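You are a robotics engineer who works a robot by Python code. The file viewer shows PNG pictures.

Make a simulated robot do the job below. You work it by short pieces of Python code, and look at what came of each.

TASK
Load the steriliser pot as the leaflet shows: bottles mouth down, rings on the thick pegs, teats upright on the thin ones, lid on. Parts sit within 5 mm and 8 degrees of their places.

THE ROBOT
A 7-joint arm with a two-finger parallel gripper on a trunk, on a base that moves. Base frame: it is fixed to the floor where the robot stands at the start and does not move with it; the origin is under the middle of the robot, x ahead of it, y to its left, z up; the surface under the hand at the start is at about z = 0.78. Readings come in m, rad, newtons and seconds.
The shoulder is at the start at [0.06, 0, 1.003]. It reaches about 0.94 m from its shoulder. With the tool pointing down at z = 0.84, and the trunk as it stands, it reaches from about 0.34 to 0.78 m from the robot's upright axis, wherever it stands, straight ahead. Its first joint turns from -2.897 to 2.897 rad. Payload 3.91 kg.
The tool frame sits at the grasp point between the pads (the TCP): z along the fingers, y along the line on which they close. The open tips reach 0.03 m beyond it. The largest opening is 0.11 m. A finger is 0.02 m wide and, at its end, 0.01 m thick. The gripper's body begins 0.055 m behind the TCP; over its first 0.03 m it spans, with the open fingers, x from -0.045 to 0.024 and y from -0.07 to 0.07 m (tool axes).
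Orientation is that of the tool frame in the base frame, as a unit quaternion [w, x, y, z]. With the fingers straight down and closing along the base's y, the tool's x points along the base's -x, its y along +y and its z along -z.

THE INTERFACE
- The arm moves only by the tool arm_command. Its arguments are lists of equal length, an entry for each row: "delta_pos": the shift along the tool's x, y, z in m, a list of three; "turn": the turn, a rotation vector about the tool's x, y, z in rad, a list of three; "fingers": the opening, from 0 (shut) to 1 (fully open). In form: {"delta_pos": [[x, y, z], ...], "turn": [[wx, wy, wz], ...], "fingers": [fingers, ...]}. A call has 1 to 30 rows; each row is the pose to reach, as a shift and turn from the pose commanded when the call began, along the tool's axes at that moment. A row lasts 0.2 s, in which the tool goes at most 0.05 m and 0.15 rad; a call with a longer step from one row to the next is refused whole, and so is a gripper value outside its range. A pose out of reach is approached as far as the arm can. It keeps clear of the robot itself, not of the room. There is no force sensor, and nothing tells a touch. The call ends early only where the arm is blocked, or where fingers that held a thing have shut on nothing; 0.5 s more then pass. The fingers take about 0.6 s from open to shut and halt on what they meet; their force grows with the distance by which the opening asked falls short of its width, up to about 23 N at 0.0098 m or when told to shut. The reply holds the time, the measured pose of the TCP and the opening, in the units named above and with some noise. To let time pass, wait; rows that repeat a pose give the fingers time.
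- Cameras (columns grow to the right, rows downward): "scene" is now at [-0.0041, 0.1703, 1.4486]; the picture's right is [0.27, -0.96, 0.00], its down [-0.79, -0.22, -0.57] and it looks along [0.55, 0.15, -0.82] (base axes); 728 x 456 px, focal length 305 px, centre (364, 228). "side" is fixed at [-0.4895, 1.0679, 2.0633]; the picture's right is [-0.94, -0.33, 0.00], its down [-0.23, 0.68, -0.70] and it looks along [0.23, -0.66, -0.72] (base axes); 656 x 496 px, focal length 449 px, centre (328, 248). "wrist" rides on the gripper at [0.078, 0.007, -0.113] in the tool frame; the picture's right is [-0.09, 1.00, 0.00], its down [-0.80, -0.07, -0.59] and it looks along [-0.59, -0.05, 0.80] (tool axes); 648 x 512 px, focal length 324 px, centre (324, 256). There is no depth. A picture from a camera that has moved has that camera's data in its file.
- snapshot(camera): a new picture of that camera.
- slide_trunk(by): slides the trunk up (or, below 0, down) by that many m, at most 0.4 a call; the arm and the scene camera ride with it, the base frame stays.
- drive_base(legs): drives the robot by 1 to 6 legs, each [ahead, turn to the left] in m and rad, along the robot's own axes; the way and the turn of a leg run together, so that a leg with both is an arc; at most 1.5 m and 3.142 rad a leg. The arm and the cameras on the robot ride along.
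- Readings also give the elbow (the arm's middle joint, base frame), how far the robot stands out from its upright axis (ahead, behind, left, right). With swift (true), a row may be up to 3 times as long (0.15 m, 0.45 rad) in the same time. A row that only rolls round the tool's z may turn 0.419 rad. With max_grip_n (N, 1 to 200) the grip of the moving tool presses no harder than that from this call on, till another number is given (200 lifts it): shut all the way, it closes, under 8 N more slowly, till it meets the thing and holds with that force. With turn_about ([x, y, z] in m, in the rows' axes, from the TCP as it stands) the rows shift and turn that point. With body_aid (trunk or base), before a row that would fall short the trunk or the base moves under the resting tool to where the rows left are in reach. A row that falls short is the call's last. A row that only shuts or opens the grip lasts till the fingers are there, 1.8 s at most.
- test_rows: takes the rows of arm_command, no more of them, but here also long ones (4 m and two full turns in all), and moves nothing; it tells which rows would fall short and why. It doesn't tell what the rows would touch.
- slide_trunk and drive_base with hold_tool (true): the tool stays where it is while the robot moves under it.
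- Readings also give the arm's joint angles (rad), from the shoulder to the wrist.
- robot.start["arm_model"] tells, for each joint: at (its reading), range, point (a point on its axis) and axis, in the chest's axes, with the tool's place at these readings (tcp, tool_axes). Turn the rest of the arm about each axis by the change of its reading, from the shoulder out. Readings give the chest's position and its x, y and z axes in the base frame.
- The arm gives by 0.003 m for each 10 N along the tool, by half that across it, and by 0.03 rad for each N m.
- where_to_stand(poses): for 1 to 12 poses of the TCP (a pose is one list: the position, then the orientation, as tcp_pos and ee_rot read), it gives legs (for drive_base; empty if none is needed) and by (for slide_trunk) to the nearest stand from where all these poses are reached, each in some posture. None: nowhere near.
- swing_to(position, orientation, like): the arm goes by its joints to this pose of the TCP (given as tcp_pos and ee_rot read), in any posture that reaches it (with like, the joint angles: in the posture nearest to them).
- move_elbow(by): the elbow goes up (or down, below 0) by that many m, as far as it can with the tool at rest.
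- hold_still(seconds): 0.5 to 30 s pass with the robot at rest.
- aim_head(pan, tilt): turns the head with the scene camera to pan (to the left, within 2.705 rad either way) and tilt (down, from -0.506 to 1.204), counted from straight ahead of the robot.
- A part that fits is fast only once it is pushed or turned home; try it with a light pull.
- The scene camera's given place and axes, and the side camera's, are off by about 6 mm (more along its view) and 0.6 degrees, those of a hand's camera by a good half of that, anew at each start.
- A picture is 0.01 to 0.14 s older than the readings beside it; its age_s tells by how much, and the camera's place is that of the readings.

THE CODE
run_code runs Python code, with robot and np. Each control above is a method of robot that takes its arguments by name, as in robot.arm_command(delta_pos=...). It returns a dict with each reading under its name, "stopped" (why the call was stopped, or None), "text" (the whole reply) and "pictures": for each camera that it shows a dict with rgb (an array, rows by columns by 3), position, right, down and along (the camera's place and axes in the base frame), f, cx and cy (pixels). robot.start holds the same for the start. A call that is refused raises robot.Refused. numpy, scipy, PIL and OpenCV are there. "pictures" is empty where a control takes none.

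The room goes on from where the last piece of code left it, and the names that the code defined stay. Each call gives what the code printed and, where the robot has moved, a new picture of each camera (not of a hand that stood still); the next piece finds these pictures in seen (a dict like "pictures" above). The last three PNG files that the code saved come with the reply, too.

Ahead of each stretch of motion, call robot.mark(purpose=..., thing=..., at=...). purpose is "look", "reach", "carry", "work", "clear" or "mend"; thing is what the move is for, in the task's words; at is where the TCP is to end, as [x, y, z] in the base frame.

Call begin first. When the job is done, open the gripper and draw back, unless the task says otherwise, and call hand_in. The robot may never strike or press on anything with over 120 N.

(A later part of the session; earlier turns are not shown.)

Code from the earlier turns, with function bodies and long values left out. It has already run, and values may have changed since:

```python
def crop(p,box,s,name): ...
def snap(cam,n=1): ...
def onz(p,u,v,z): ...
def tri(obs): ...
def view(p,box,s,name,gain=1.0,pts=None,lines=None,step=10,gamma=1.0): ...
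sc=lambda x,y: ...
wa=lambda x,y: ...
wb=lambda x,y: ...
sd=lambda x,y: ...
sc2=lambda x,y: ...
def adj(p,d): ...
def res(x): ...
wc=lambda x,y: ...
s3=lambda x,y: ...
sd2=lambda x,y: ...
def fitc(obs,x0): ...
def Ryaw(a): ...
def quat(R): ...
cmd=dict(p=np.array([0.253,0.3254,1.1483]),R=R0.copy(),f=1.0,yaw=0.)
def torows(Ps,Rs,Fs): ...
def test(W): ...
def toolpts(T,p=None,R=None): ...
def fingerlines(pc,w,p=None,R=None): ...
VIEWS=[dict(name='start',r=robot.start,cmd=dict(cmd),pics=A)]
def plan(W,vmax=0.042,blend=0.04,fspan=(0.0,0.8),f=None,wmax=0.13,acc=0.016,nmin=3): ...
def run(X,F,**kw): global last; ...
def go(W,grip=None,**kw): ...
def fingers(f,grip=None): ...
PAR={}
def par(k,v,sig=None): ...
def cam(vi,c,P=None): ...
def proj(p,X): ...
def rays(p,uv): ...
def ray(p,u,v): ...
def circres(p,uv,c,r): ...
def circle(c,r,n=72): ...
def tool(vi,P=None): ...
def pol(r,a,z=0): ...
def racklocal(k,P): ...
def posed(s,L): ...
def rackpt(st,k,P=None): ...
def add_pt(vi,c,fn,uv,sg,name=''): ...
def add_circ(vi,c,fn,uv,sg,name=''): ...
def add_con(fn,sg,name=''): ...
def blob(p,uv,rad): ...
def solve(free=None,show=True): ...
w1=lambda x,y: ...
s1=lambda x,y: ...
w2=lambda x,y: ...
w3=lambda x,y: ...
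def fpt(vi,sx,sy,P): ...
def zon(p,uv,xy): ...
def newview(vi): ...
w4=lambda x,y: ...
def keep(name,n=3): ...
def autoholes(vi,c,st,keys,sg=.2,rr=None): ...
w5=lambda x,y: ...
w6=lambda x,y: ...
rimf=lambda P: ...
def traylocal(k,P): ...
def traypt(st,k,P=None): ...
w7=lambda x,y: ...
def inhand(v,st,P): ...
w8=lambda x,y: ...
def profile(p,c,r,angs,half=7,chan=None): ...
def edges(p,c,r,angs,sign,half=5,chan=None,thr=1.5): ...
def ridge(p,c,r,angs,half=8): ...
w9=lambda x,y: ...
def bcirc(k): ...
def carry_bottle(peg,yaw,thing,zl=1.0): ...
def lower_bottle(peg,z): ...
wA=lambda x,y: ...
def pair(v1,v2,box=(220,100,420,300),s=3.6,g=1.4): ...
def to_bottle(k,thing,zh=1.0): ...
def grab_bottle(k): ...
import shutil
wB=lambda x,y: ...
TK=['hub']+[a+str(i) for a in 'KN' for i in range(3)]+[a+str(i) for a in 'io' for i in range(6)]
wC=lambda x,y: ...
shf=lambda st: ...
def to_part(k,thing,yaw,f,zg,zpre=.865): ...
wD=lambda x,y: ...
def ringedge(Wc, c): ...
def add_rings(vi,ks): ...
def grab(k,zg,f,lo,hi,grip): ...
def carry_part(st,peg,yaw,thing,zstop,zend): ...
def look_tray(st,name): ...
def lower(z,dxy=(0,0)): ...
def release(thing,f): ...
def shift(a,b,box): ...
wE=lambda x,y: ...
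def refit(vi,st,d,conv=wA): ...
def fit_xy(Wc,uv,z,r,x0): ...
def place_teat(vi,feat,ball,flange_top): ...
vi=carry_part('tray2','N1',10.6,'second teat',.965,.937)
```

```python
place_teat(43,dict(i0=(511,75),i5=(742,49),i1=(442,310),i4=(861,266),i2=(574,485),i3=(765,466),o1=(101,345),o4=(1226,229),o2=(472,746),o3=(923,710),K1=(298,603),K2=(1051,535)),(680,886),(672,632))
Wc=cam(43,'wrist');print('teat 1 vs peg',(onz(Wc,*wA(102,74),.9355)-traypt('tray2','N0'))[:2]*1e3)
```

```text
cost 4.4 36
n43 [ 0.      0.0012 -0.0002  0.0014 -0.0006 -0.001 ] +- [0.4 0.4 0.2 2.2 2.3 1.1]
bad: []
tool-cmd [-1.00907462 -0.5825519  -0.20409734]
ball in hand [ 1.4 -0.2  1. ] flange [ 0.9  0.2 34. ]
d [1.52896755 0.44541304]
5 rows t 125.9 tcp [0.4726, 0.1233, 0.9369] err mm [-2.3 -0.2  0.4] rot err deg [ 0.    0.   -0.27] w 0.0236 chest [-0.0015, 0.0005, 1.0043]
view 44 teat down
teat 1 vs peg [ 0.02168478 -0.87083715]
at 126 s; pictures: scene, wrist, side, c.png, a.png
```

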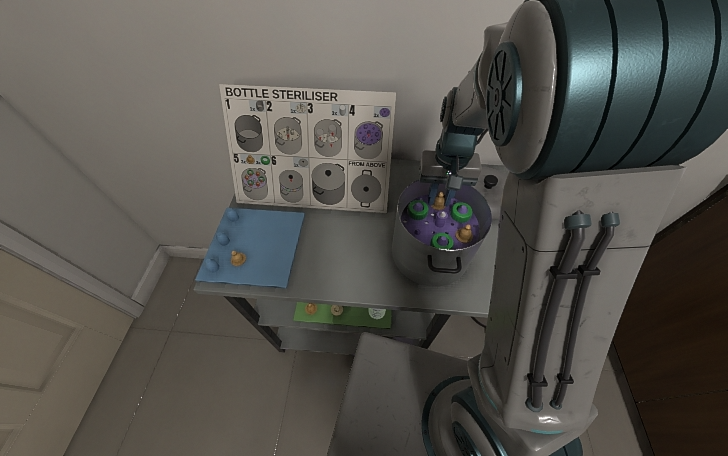

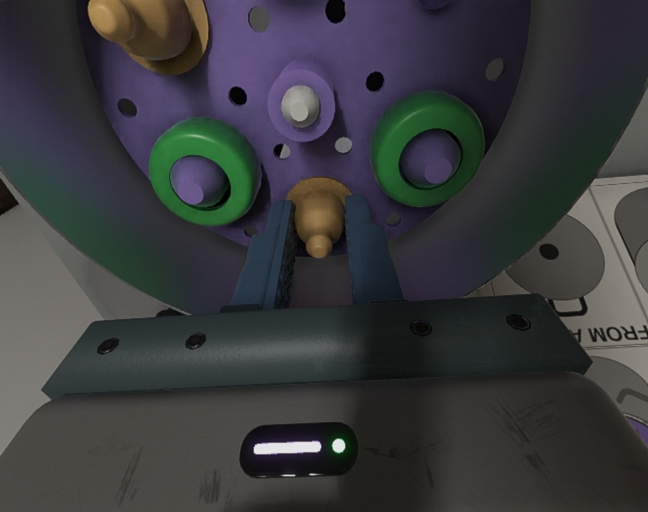

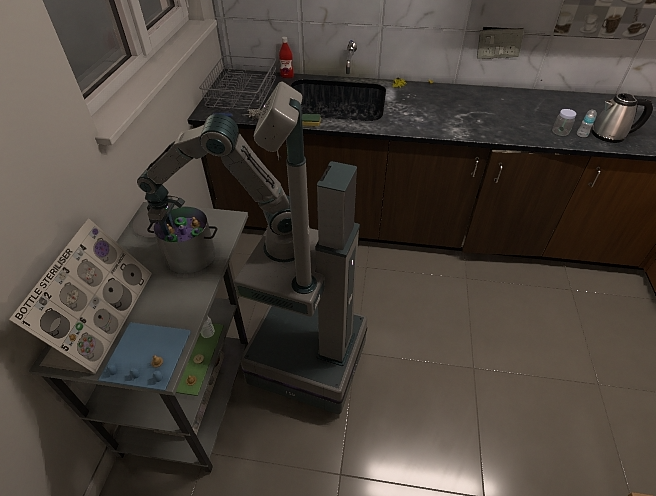

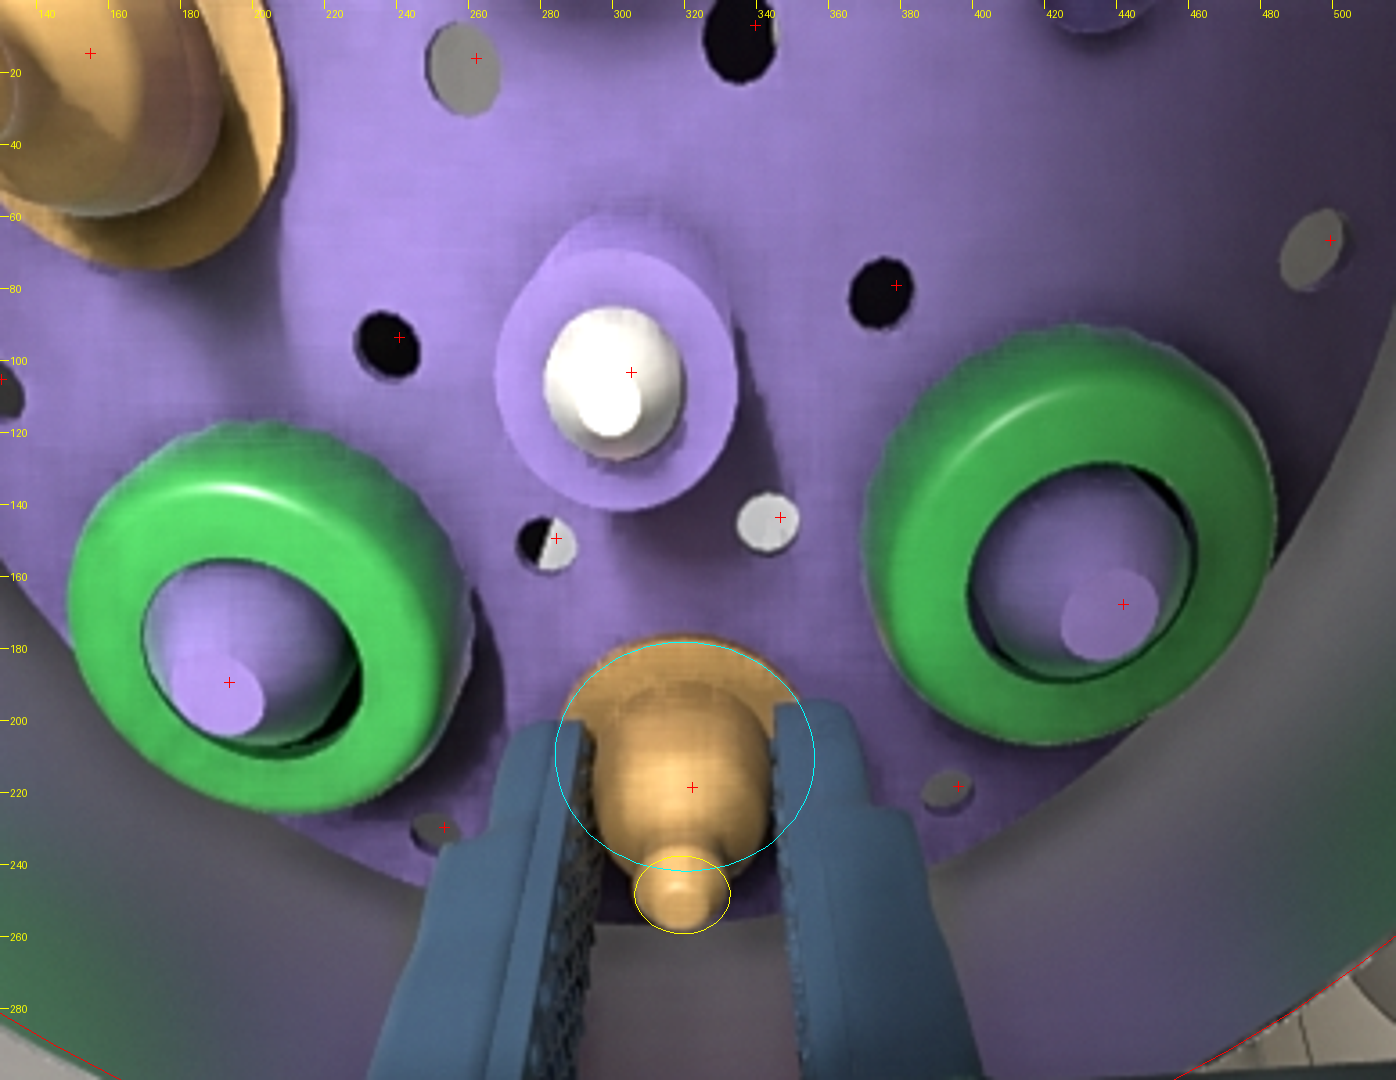

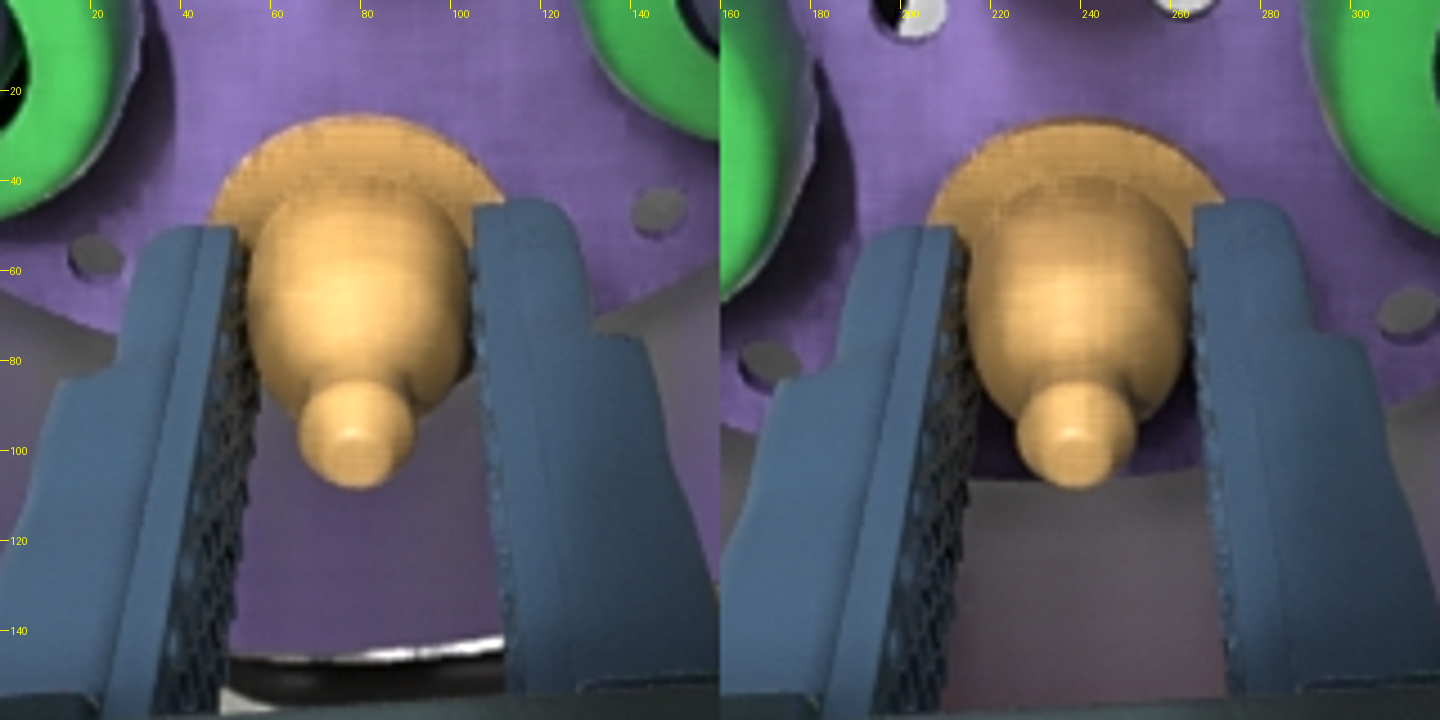

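```python
p,R=refit(44,'tray2',dict(i0=(463,68),i1=(387,344),i4=(881,294),i2=(546,545),i3=(768,523),o4=(1314,250),o3=(948,793),K1=(216,694),K2=(1109,615),hub=(617,381)))
Wc=cam(44,'wrist');g=traypt('tray2','N1')
b=onz(Wc,*wA(680,886),.9355);f=onz(Wc,*wA(672,633),.903)-R@[.018,0,0]
print((b-g)[:2]*1e3,(f-g)[:2]*1e3)
Sc=cam(44,'scene');Dc=cam(44,'side')
view(Sc,(395,175,495,260),12,'a.png',1.6,pts=[proj(Sc,np.r_[traypt('tray2',k)[:2],.9355]) for k in('N0','N1')]+[proj(Sc,traypt('tray2',k)) for k in('K0','K1','K2')],lines=[proj(Sc,circle(np.r_[traypt('tray2',k)[:2],.903],.018)) for k in('N0','N1')])
view(Wc,(240,150,400,290),7,'b.png',1.6,lines=[proj(Wc,circle(np.r_[g[:2],z],r)) for z,r in((.903,.018),(.9355,.0056))])
```

```text
cost 8.1 32
n44 [-0.0008  0.0009 -0.0003  0.003   0.0009  0.0013] +- [0.3 0.3 0.2 2.2 2.2 1.2]
bad: []
tool-cmd [-1.53868098  0.0215607  -0.2635874 ]
[-1.57517941  0.03093416] [-1.08983745  0.46989359]
at 126 s; pictures: a.png, b.png
```

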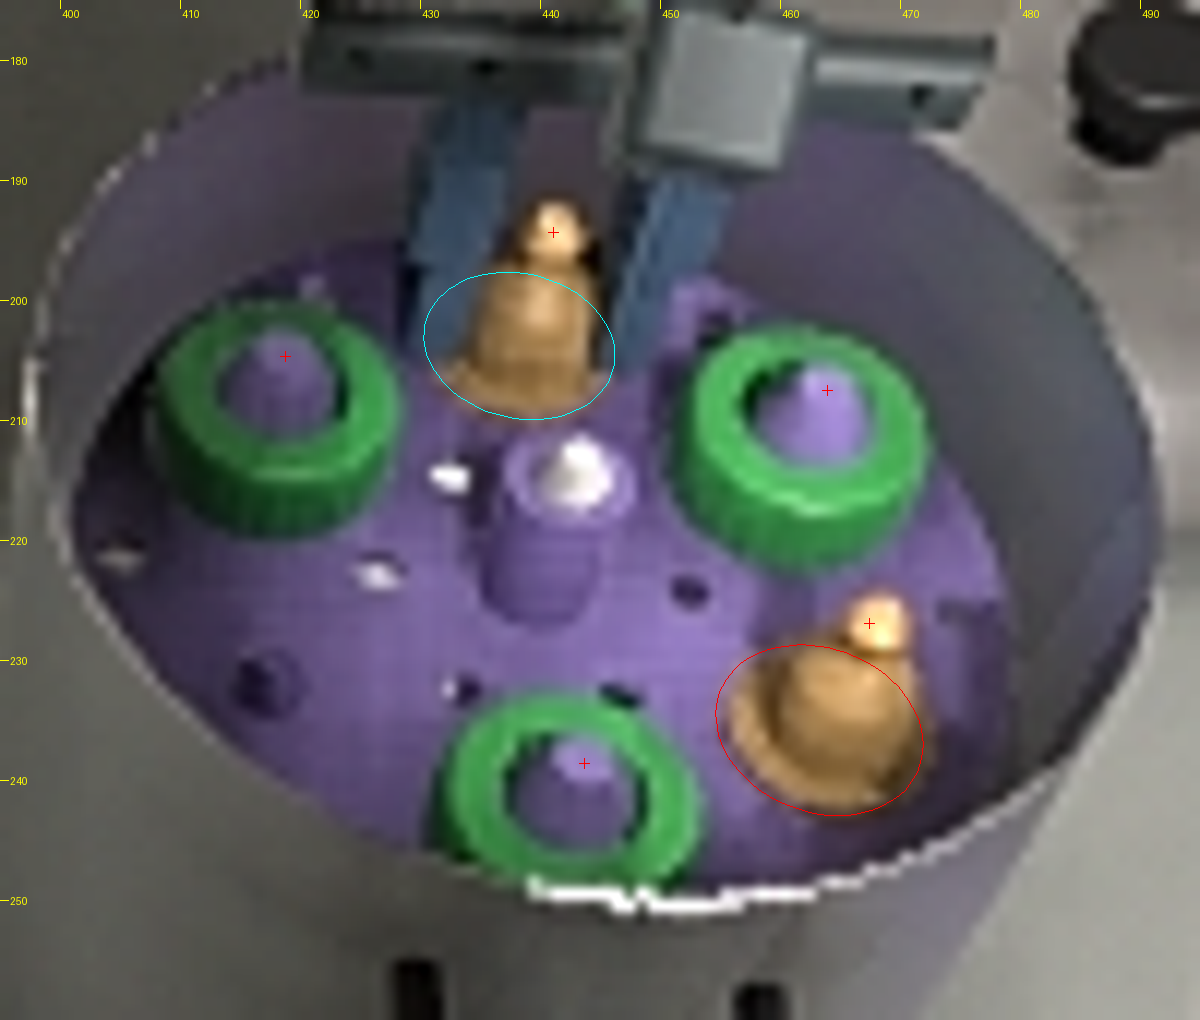

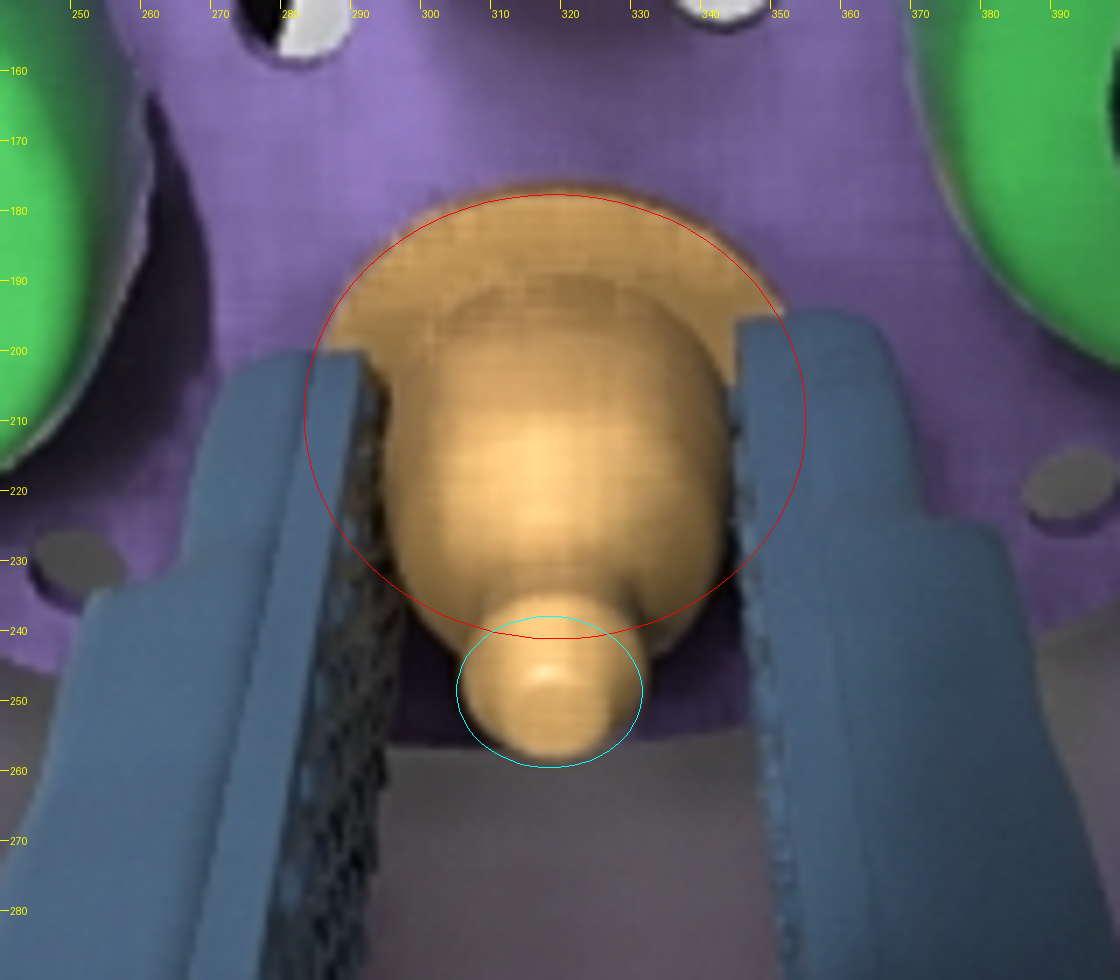

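```python
release('second teat',.29)
vi=to_part('T2','third teat',-49.4,.4,.821,zpre=.875)
```

```text
1 rows t 126.5 tcp [0.4727, 0.1235, 0.9367] err mm [-2.2  0.   0.2] rot err deg [ 0.    0.   -0.27] w 0.0319 chest [-0.0015, 0.0005, 1.0042]
view 45 second teat released
17 rows t 130.4 tcp [0.266, 0.5602, 0.8753] err mm [-2.3 -0.6  0.3] rot err deg [0.05 0.1  0.11] w 0.045 chest [-0.0015, 0.0007, 1.0042]
view 46 pre T2
at 130 s; pictures: scene, wrist, side, b.png, a.png
```

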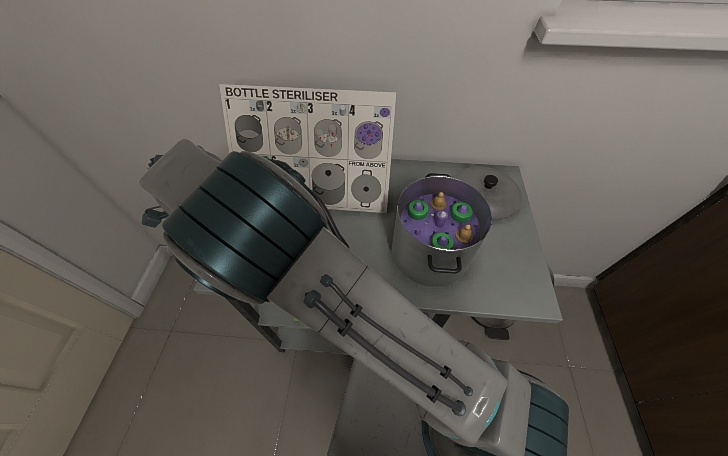

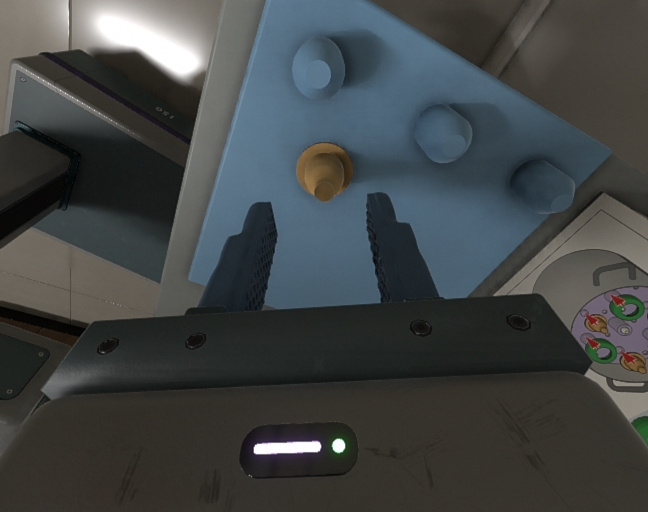

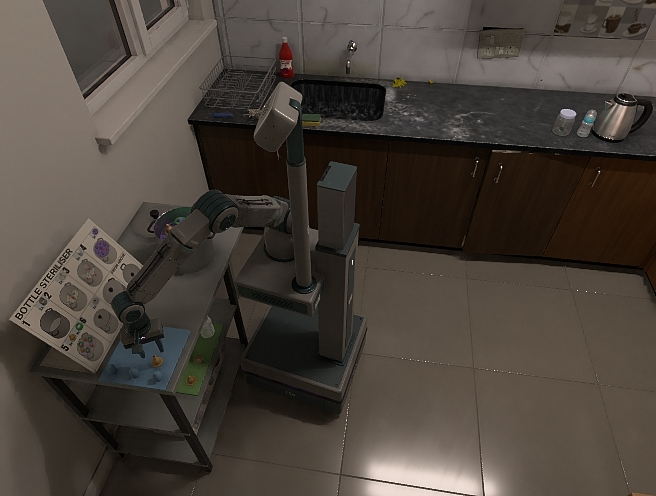

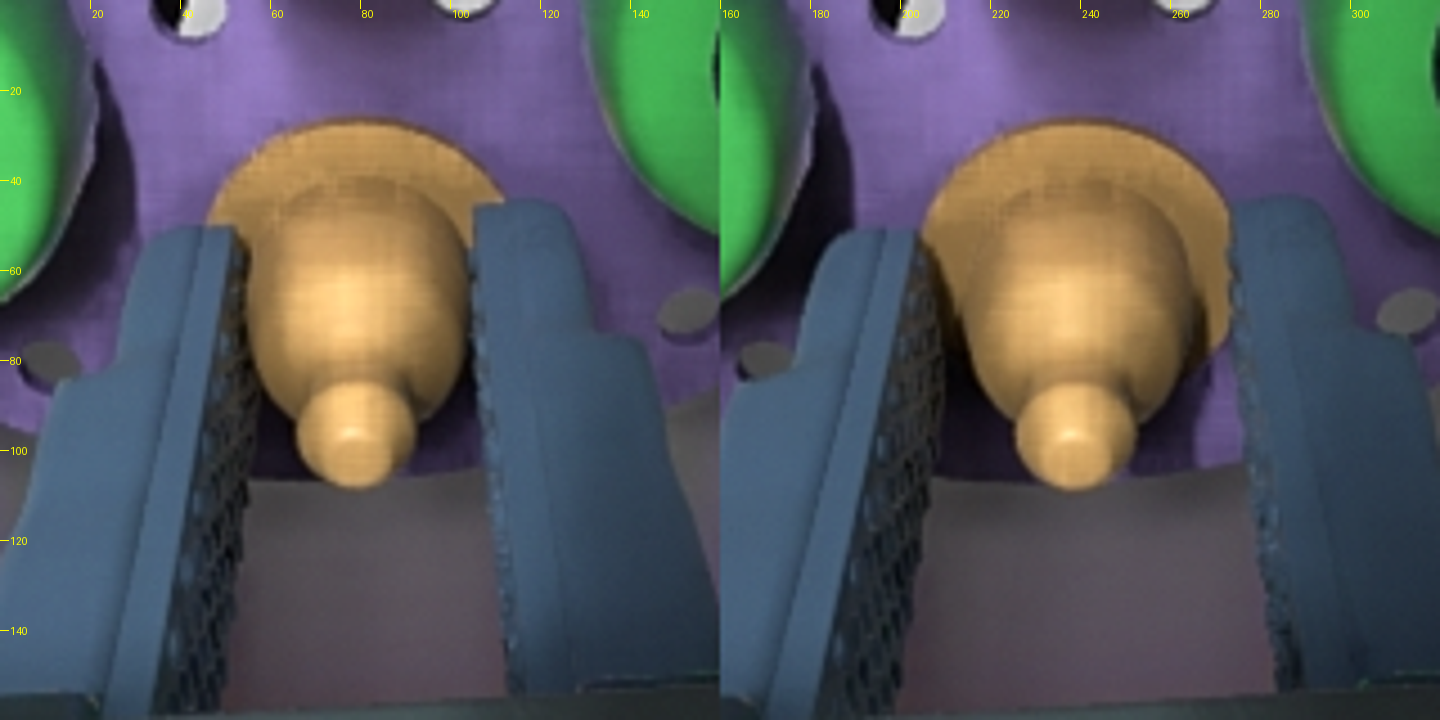

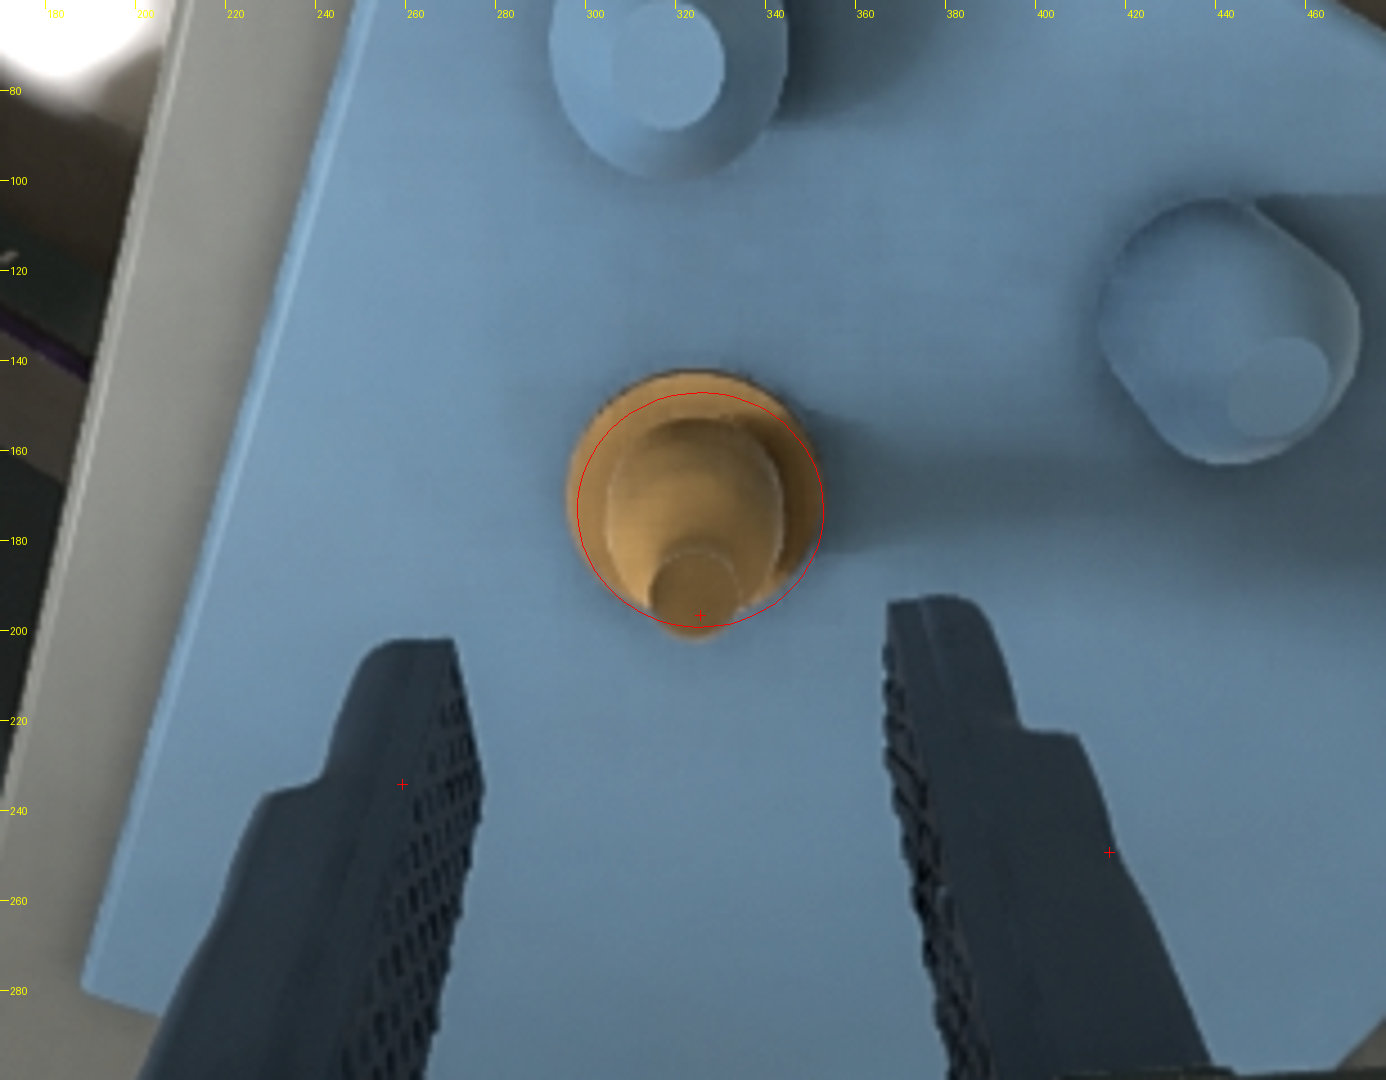

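```python
p,R=tool(46);b=onz(cam(46,'wrist'),*wD(695,594),p[2]-(.875-.8197));o=R.T@(b-p);print(o*1e3)
PAR['T2']=PAR['T2']+.6*cmd['R']@[o[0],o[1],0]
grab('T2',.8213,.36,.020,.027,8)
vi=keep('T2 gripped')
vi=carry_part('tray2','N2',-49.4,'third teat',.965,.937)
shutil.copy('a.png','c.png');pair(vi-1,vi,(240,150,400,310),4.5,1.6)
```

```text
[-0.01458389  2.14896239 55.29454428]
5 rows t 131.7 tcp [0.2683, 0.5622, 0.8206] err mm [-1.   0.5 -0.7] rot err deg [0.05 0.1  0.11] w 0.0398 chest [-0.0015, 0.0007, 1.0046]
1 rows t 133.3 tcp [0.2703, 0.5608, 0.8216] err mm [ 1.  -0.9  0.3] rot err deg [-0.06  0.15  0.11] w 0.0238 chest [-0.0015, 0.0007, 1.0046]
view 47 T2 gripped
17 rows t 137.2 tcp [0.3821, 0.1544, 0.9654] err mm [-0.3 -0.7  0.4] rot err deg [-0.06  0.15  0.11] w 0.0238 chest [-0.0014, 0.0006, 1.0046]
view 48 over N2
at 137 s; pictures: scene, wrist, side, c.png, a.png
```

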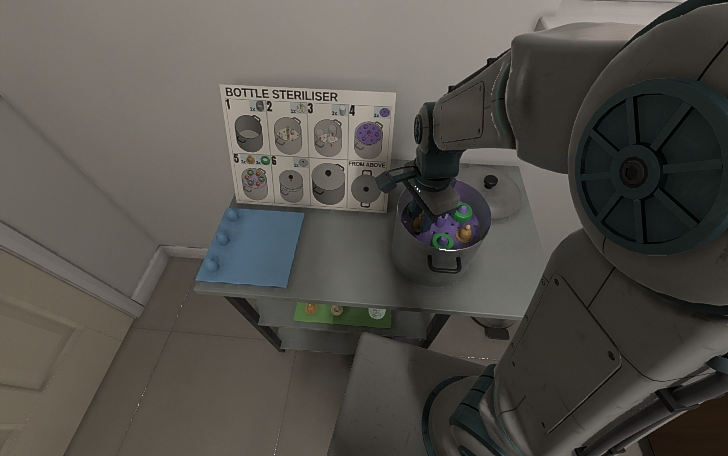

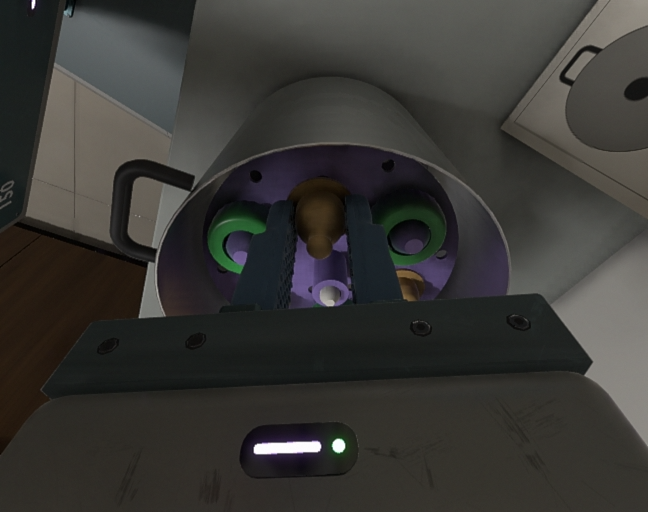

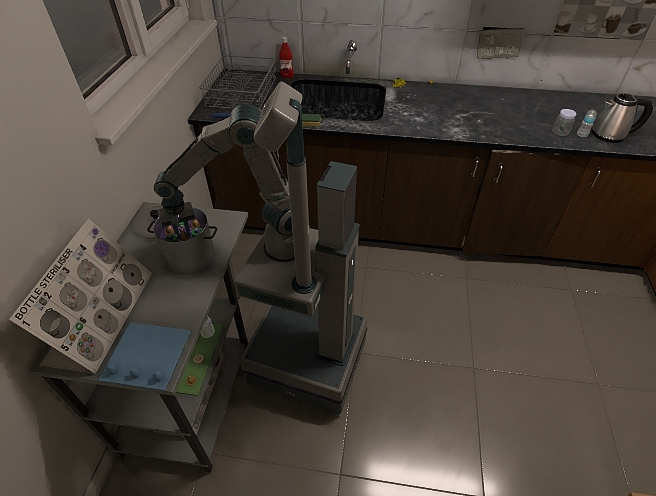

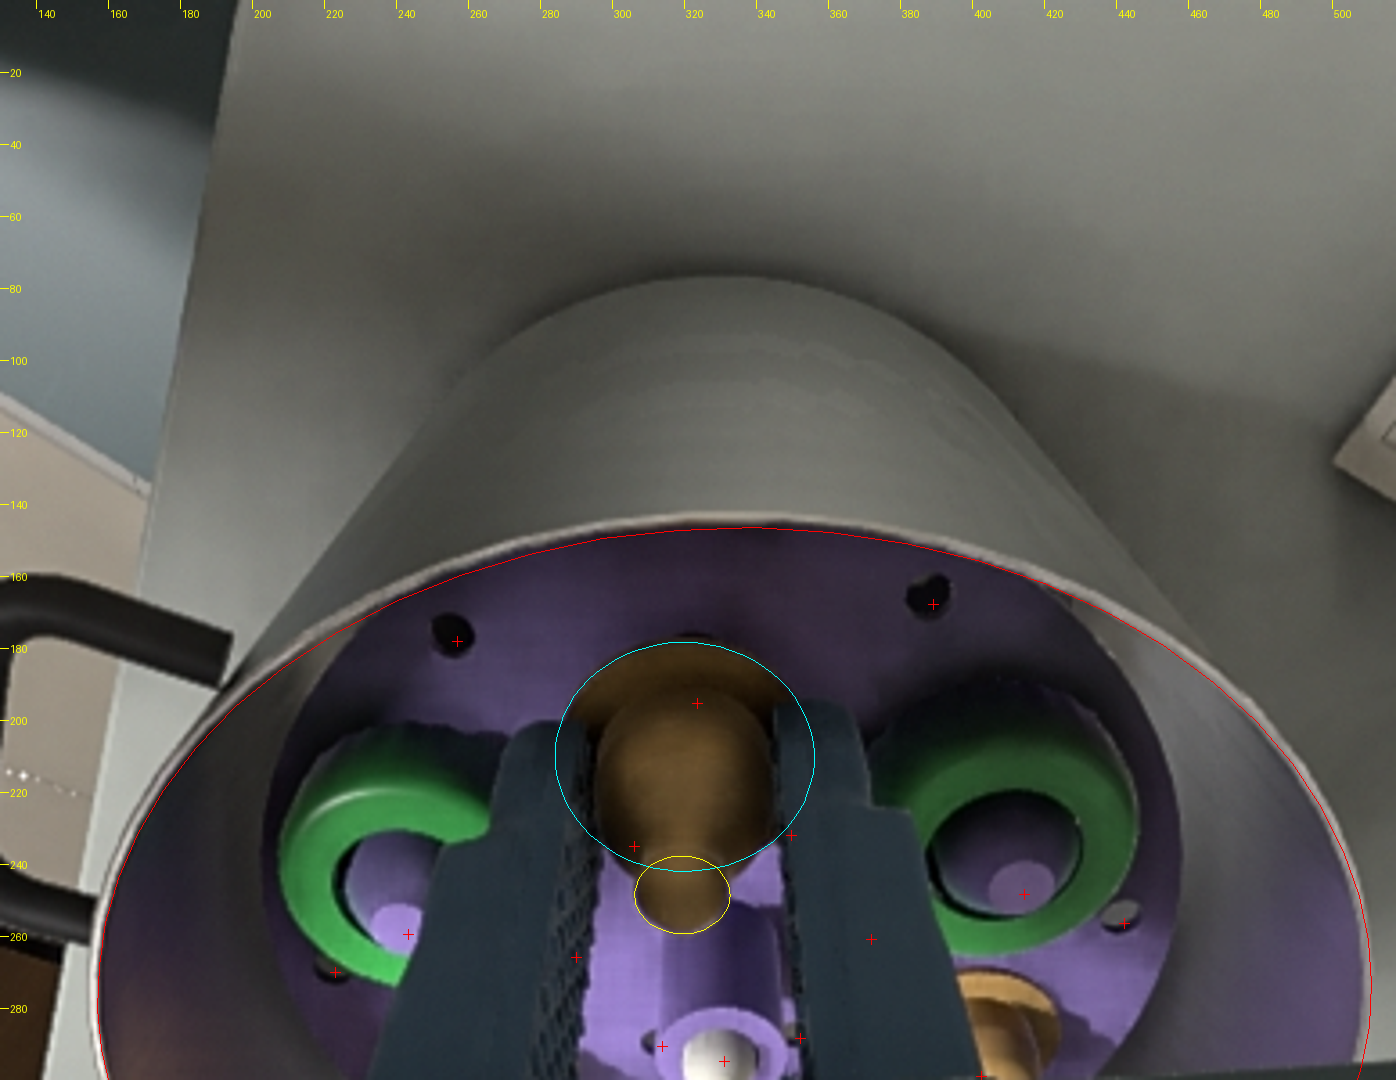

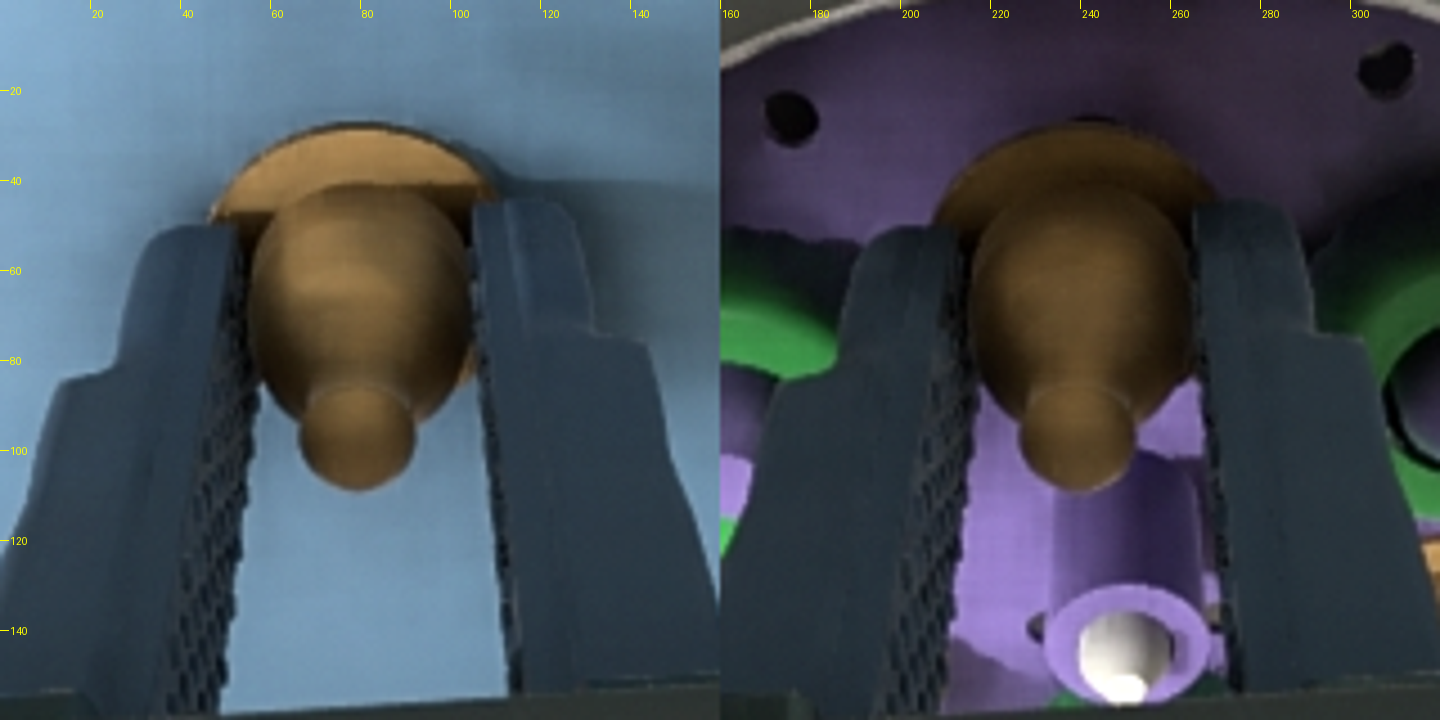

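```python
place_teat(48,dict(o5=(453,636),o4=(929,596),K2=(1021,887),K0=(403,930),o3=(1120,916)),(681,889),(672,638))
wF=lambda x,y:np.array((x/6,30+y/6))
W12=cam(12,'wrist');S12=cam(12,'scene');W8=cam(8,'wrist');S0=cam(0,'scene')
lid,e=fitc([(W12,[wF(*q) for q in [(55,380),(385,84),(1136,780),(800,1100),(130,180),(850,265),(1050,530),(330,890),(130,680),(1050,1012)]]),(S0,[sc2(*q) for q in [(990,270),(690,45),(820,412),(535,115)]]),(W8,[wA(*q) for q in [(265,601),(66,780)]])],[.655,-.01,.79,.097]);print(lid,e)
s8=lambda x,y:np.array((410+x/8,110+y/8))
kn,e=fitc([(W12,[wF(*q) for q in [(378,720),(525,847),(425,803)]]),(cam(8,'scene'),[s8(*q) for q in [(645,519),(703,562),(593,555)]])],[.655,-.01,.83,.017]);print(kn,e)
print(tri([(W12,*wF(483,752)),(cam(8,'scene'),*s8(648,556))]))
```

```text
cost 3.3 22
n48 [ 0.0007 -0.0005  0.0002  0.0016 -0.0038 -0.0023] +- [0.5 0.5 0.4 2.7 2.6 2. ]
bad: []
tool-cmd [-0.70239279 -0.39092154  0.39145463]
ball in hand [ 1.  -0.1  1. ] flange [ 0.   0.1 34. ]
d [ 0.66748243 -0.19431135]
5 rows t 138.5 tcp [0.3828, 0.1553, 0.9362] err mm [-0.3  0.4 -0.3] rot err deg [-0.06  0.15  0.11] w 0.0238 chest [0.0006, 0.0002, 1.0022]
view 49 teat down
[ 0.65768673 -0.01073118  0.7847809   0.09907437] 0.9708386812857053
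[ 0.65932192 -0.01048632  0.82962151  0.01819333] 0.12078334440075605
(array([ 0.66084702, -0.01083282,  0.82871185]), [array([-0.1,  0.2]), array([0. , 0.1])])
at 139 s; pictures: scene, wrist, side, c.png, a.png
```

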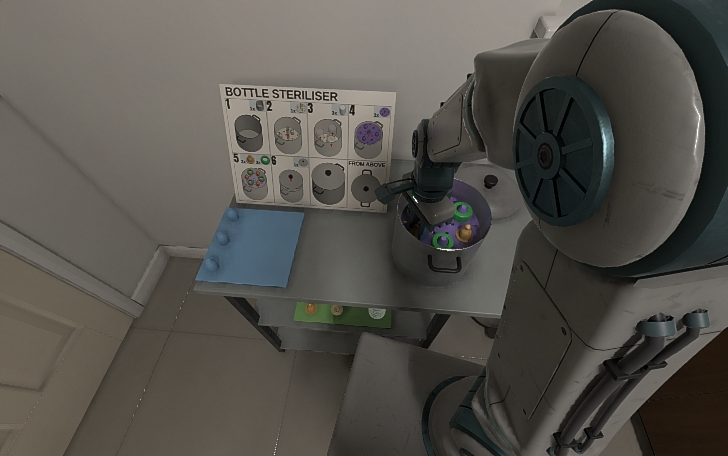

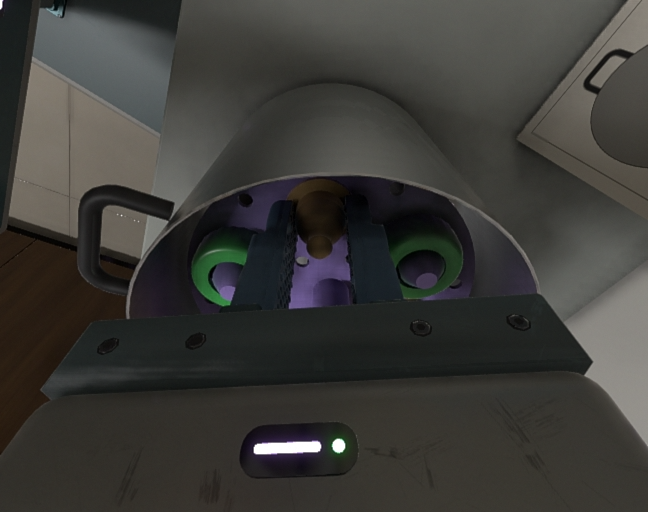

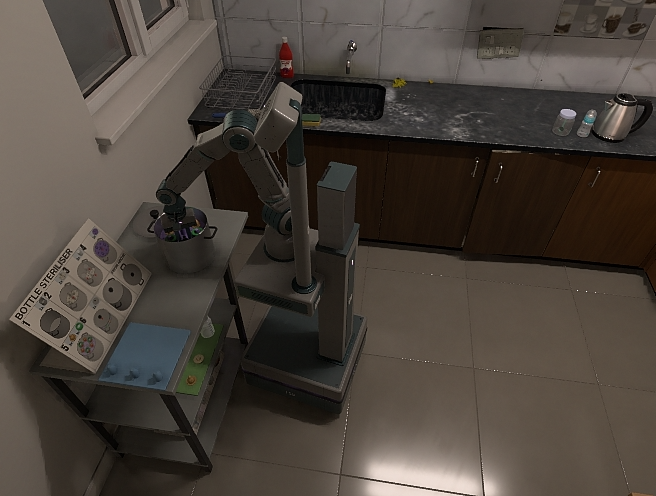

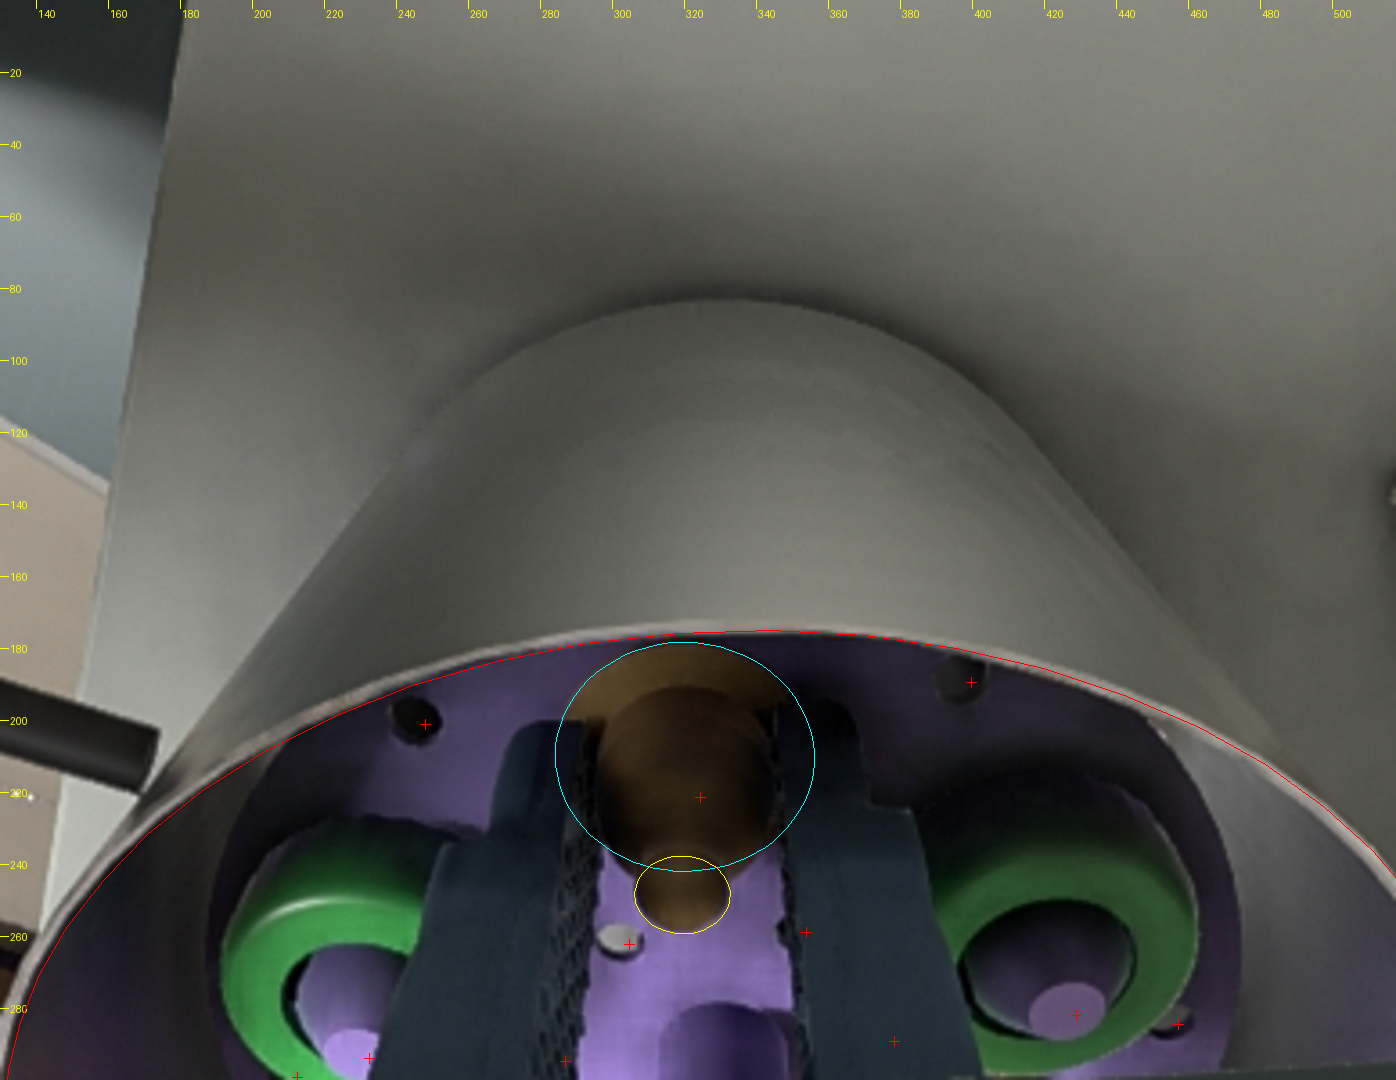

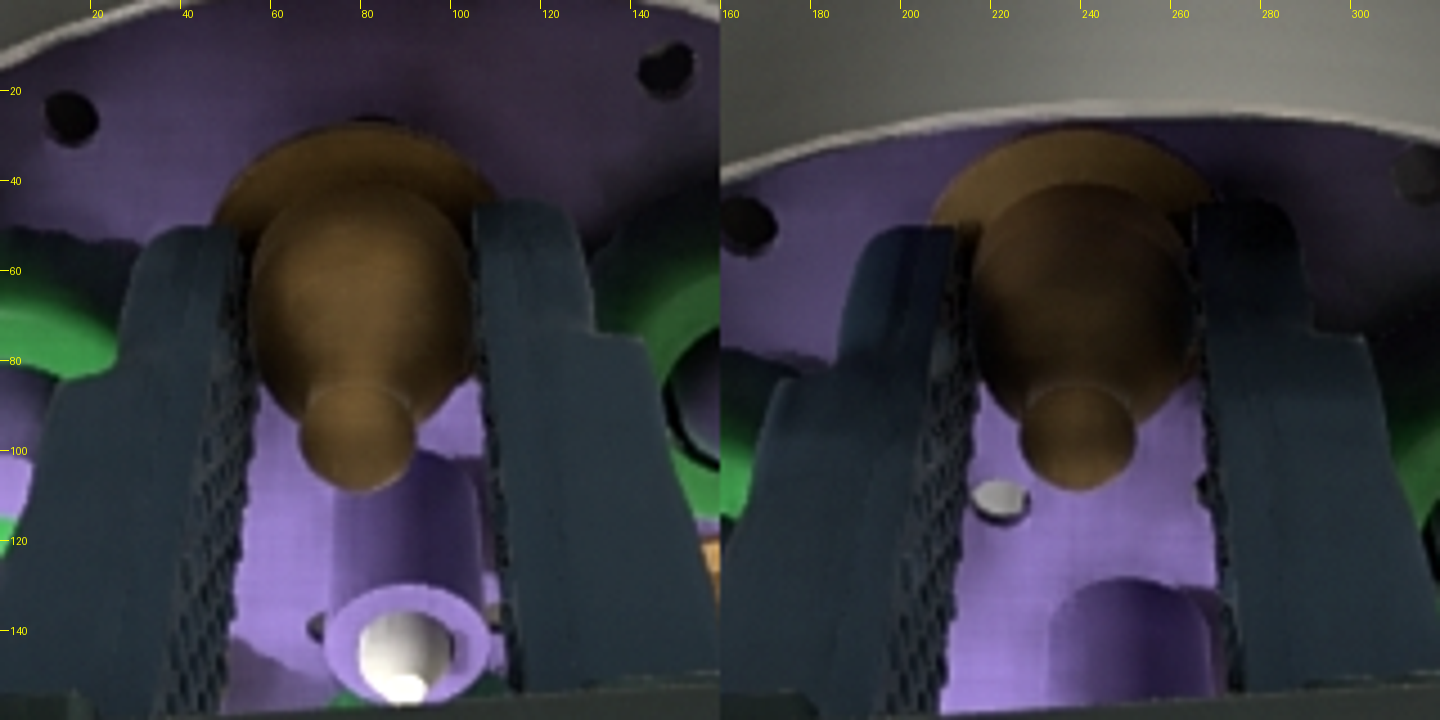

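```python
release('third teat',.29)
c=cmd['p'].copy();go([[c[0],c[1],1.015,cmd['yaw']]])
vi=keep('tray loaded');Wc=cam(vi,'wrist');Sc=cam(vi,'scene')
view(Wc,(170,90,490,310),4.5,'a.png',2.0,pts=[proj(Wc,traypt('tray2',k)) for k in TK if k[0]!='N'],step=20)
print('sill',tri([(cam(15,'scene'),535,32),(cam(15,'side'),97,138)]),tri([(cam(15,'scene'),541,44),(cam(15,'side'),108,147)]))
```

```text
1 rows t 139.3 tcp [0.3828, 0.1555, 0.9363] err mm [-0.3  0.6 -0.2] rot err deg [-0.06  0.15  0.11] w 0.0323 chest [0.0006, 0.0003, 1.0022]
view 50 third teat released
5 rows t 140.8 tcp [0.3816, 0.1569, 1.0146] err mm [-1.5  2.  -0.4] rot err deg [0.05 0.1  0.11] w 0.0323 chest [0.0007, 0.0004, 1.0022]
view 51 tray loaded
sill (array([0.7801699 , 0.00446873, 1.15926929]), [array([ 4.4, -5.2]), array([0.7, 3. ])]) (array([ 0.75315799, -0.00568284,  1.13617791]), [array([-1.1,  1.2]), array([-0.1, -0.7])])
at 141 s; pictures: scene, wrist, side, b.png, a.png
```

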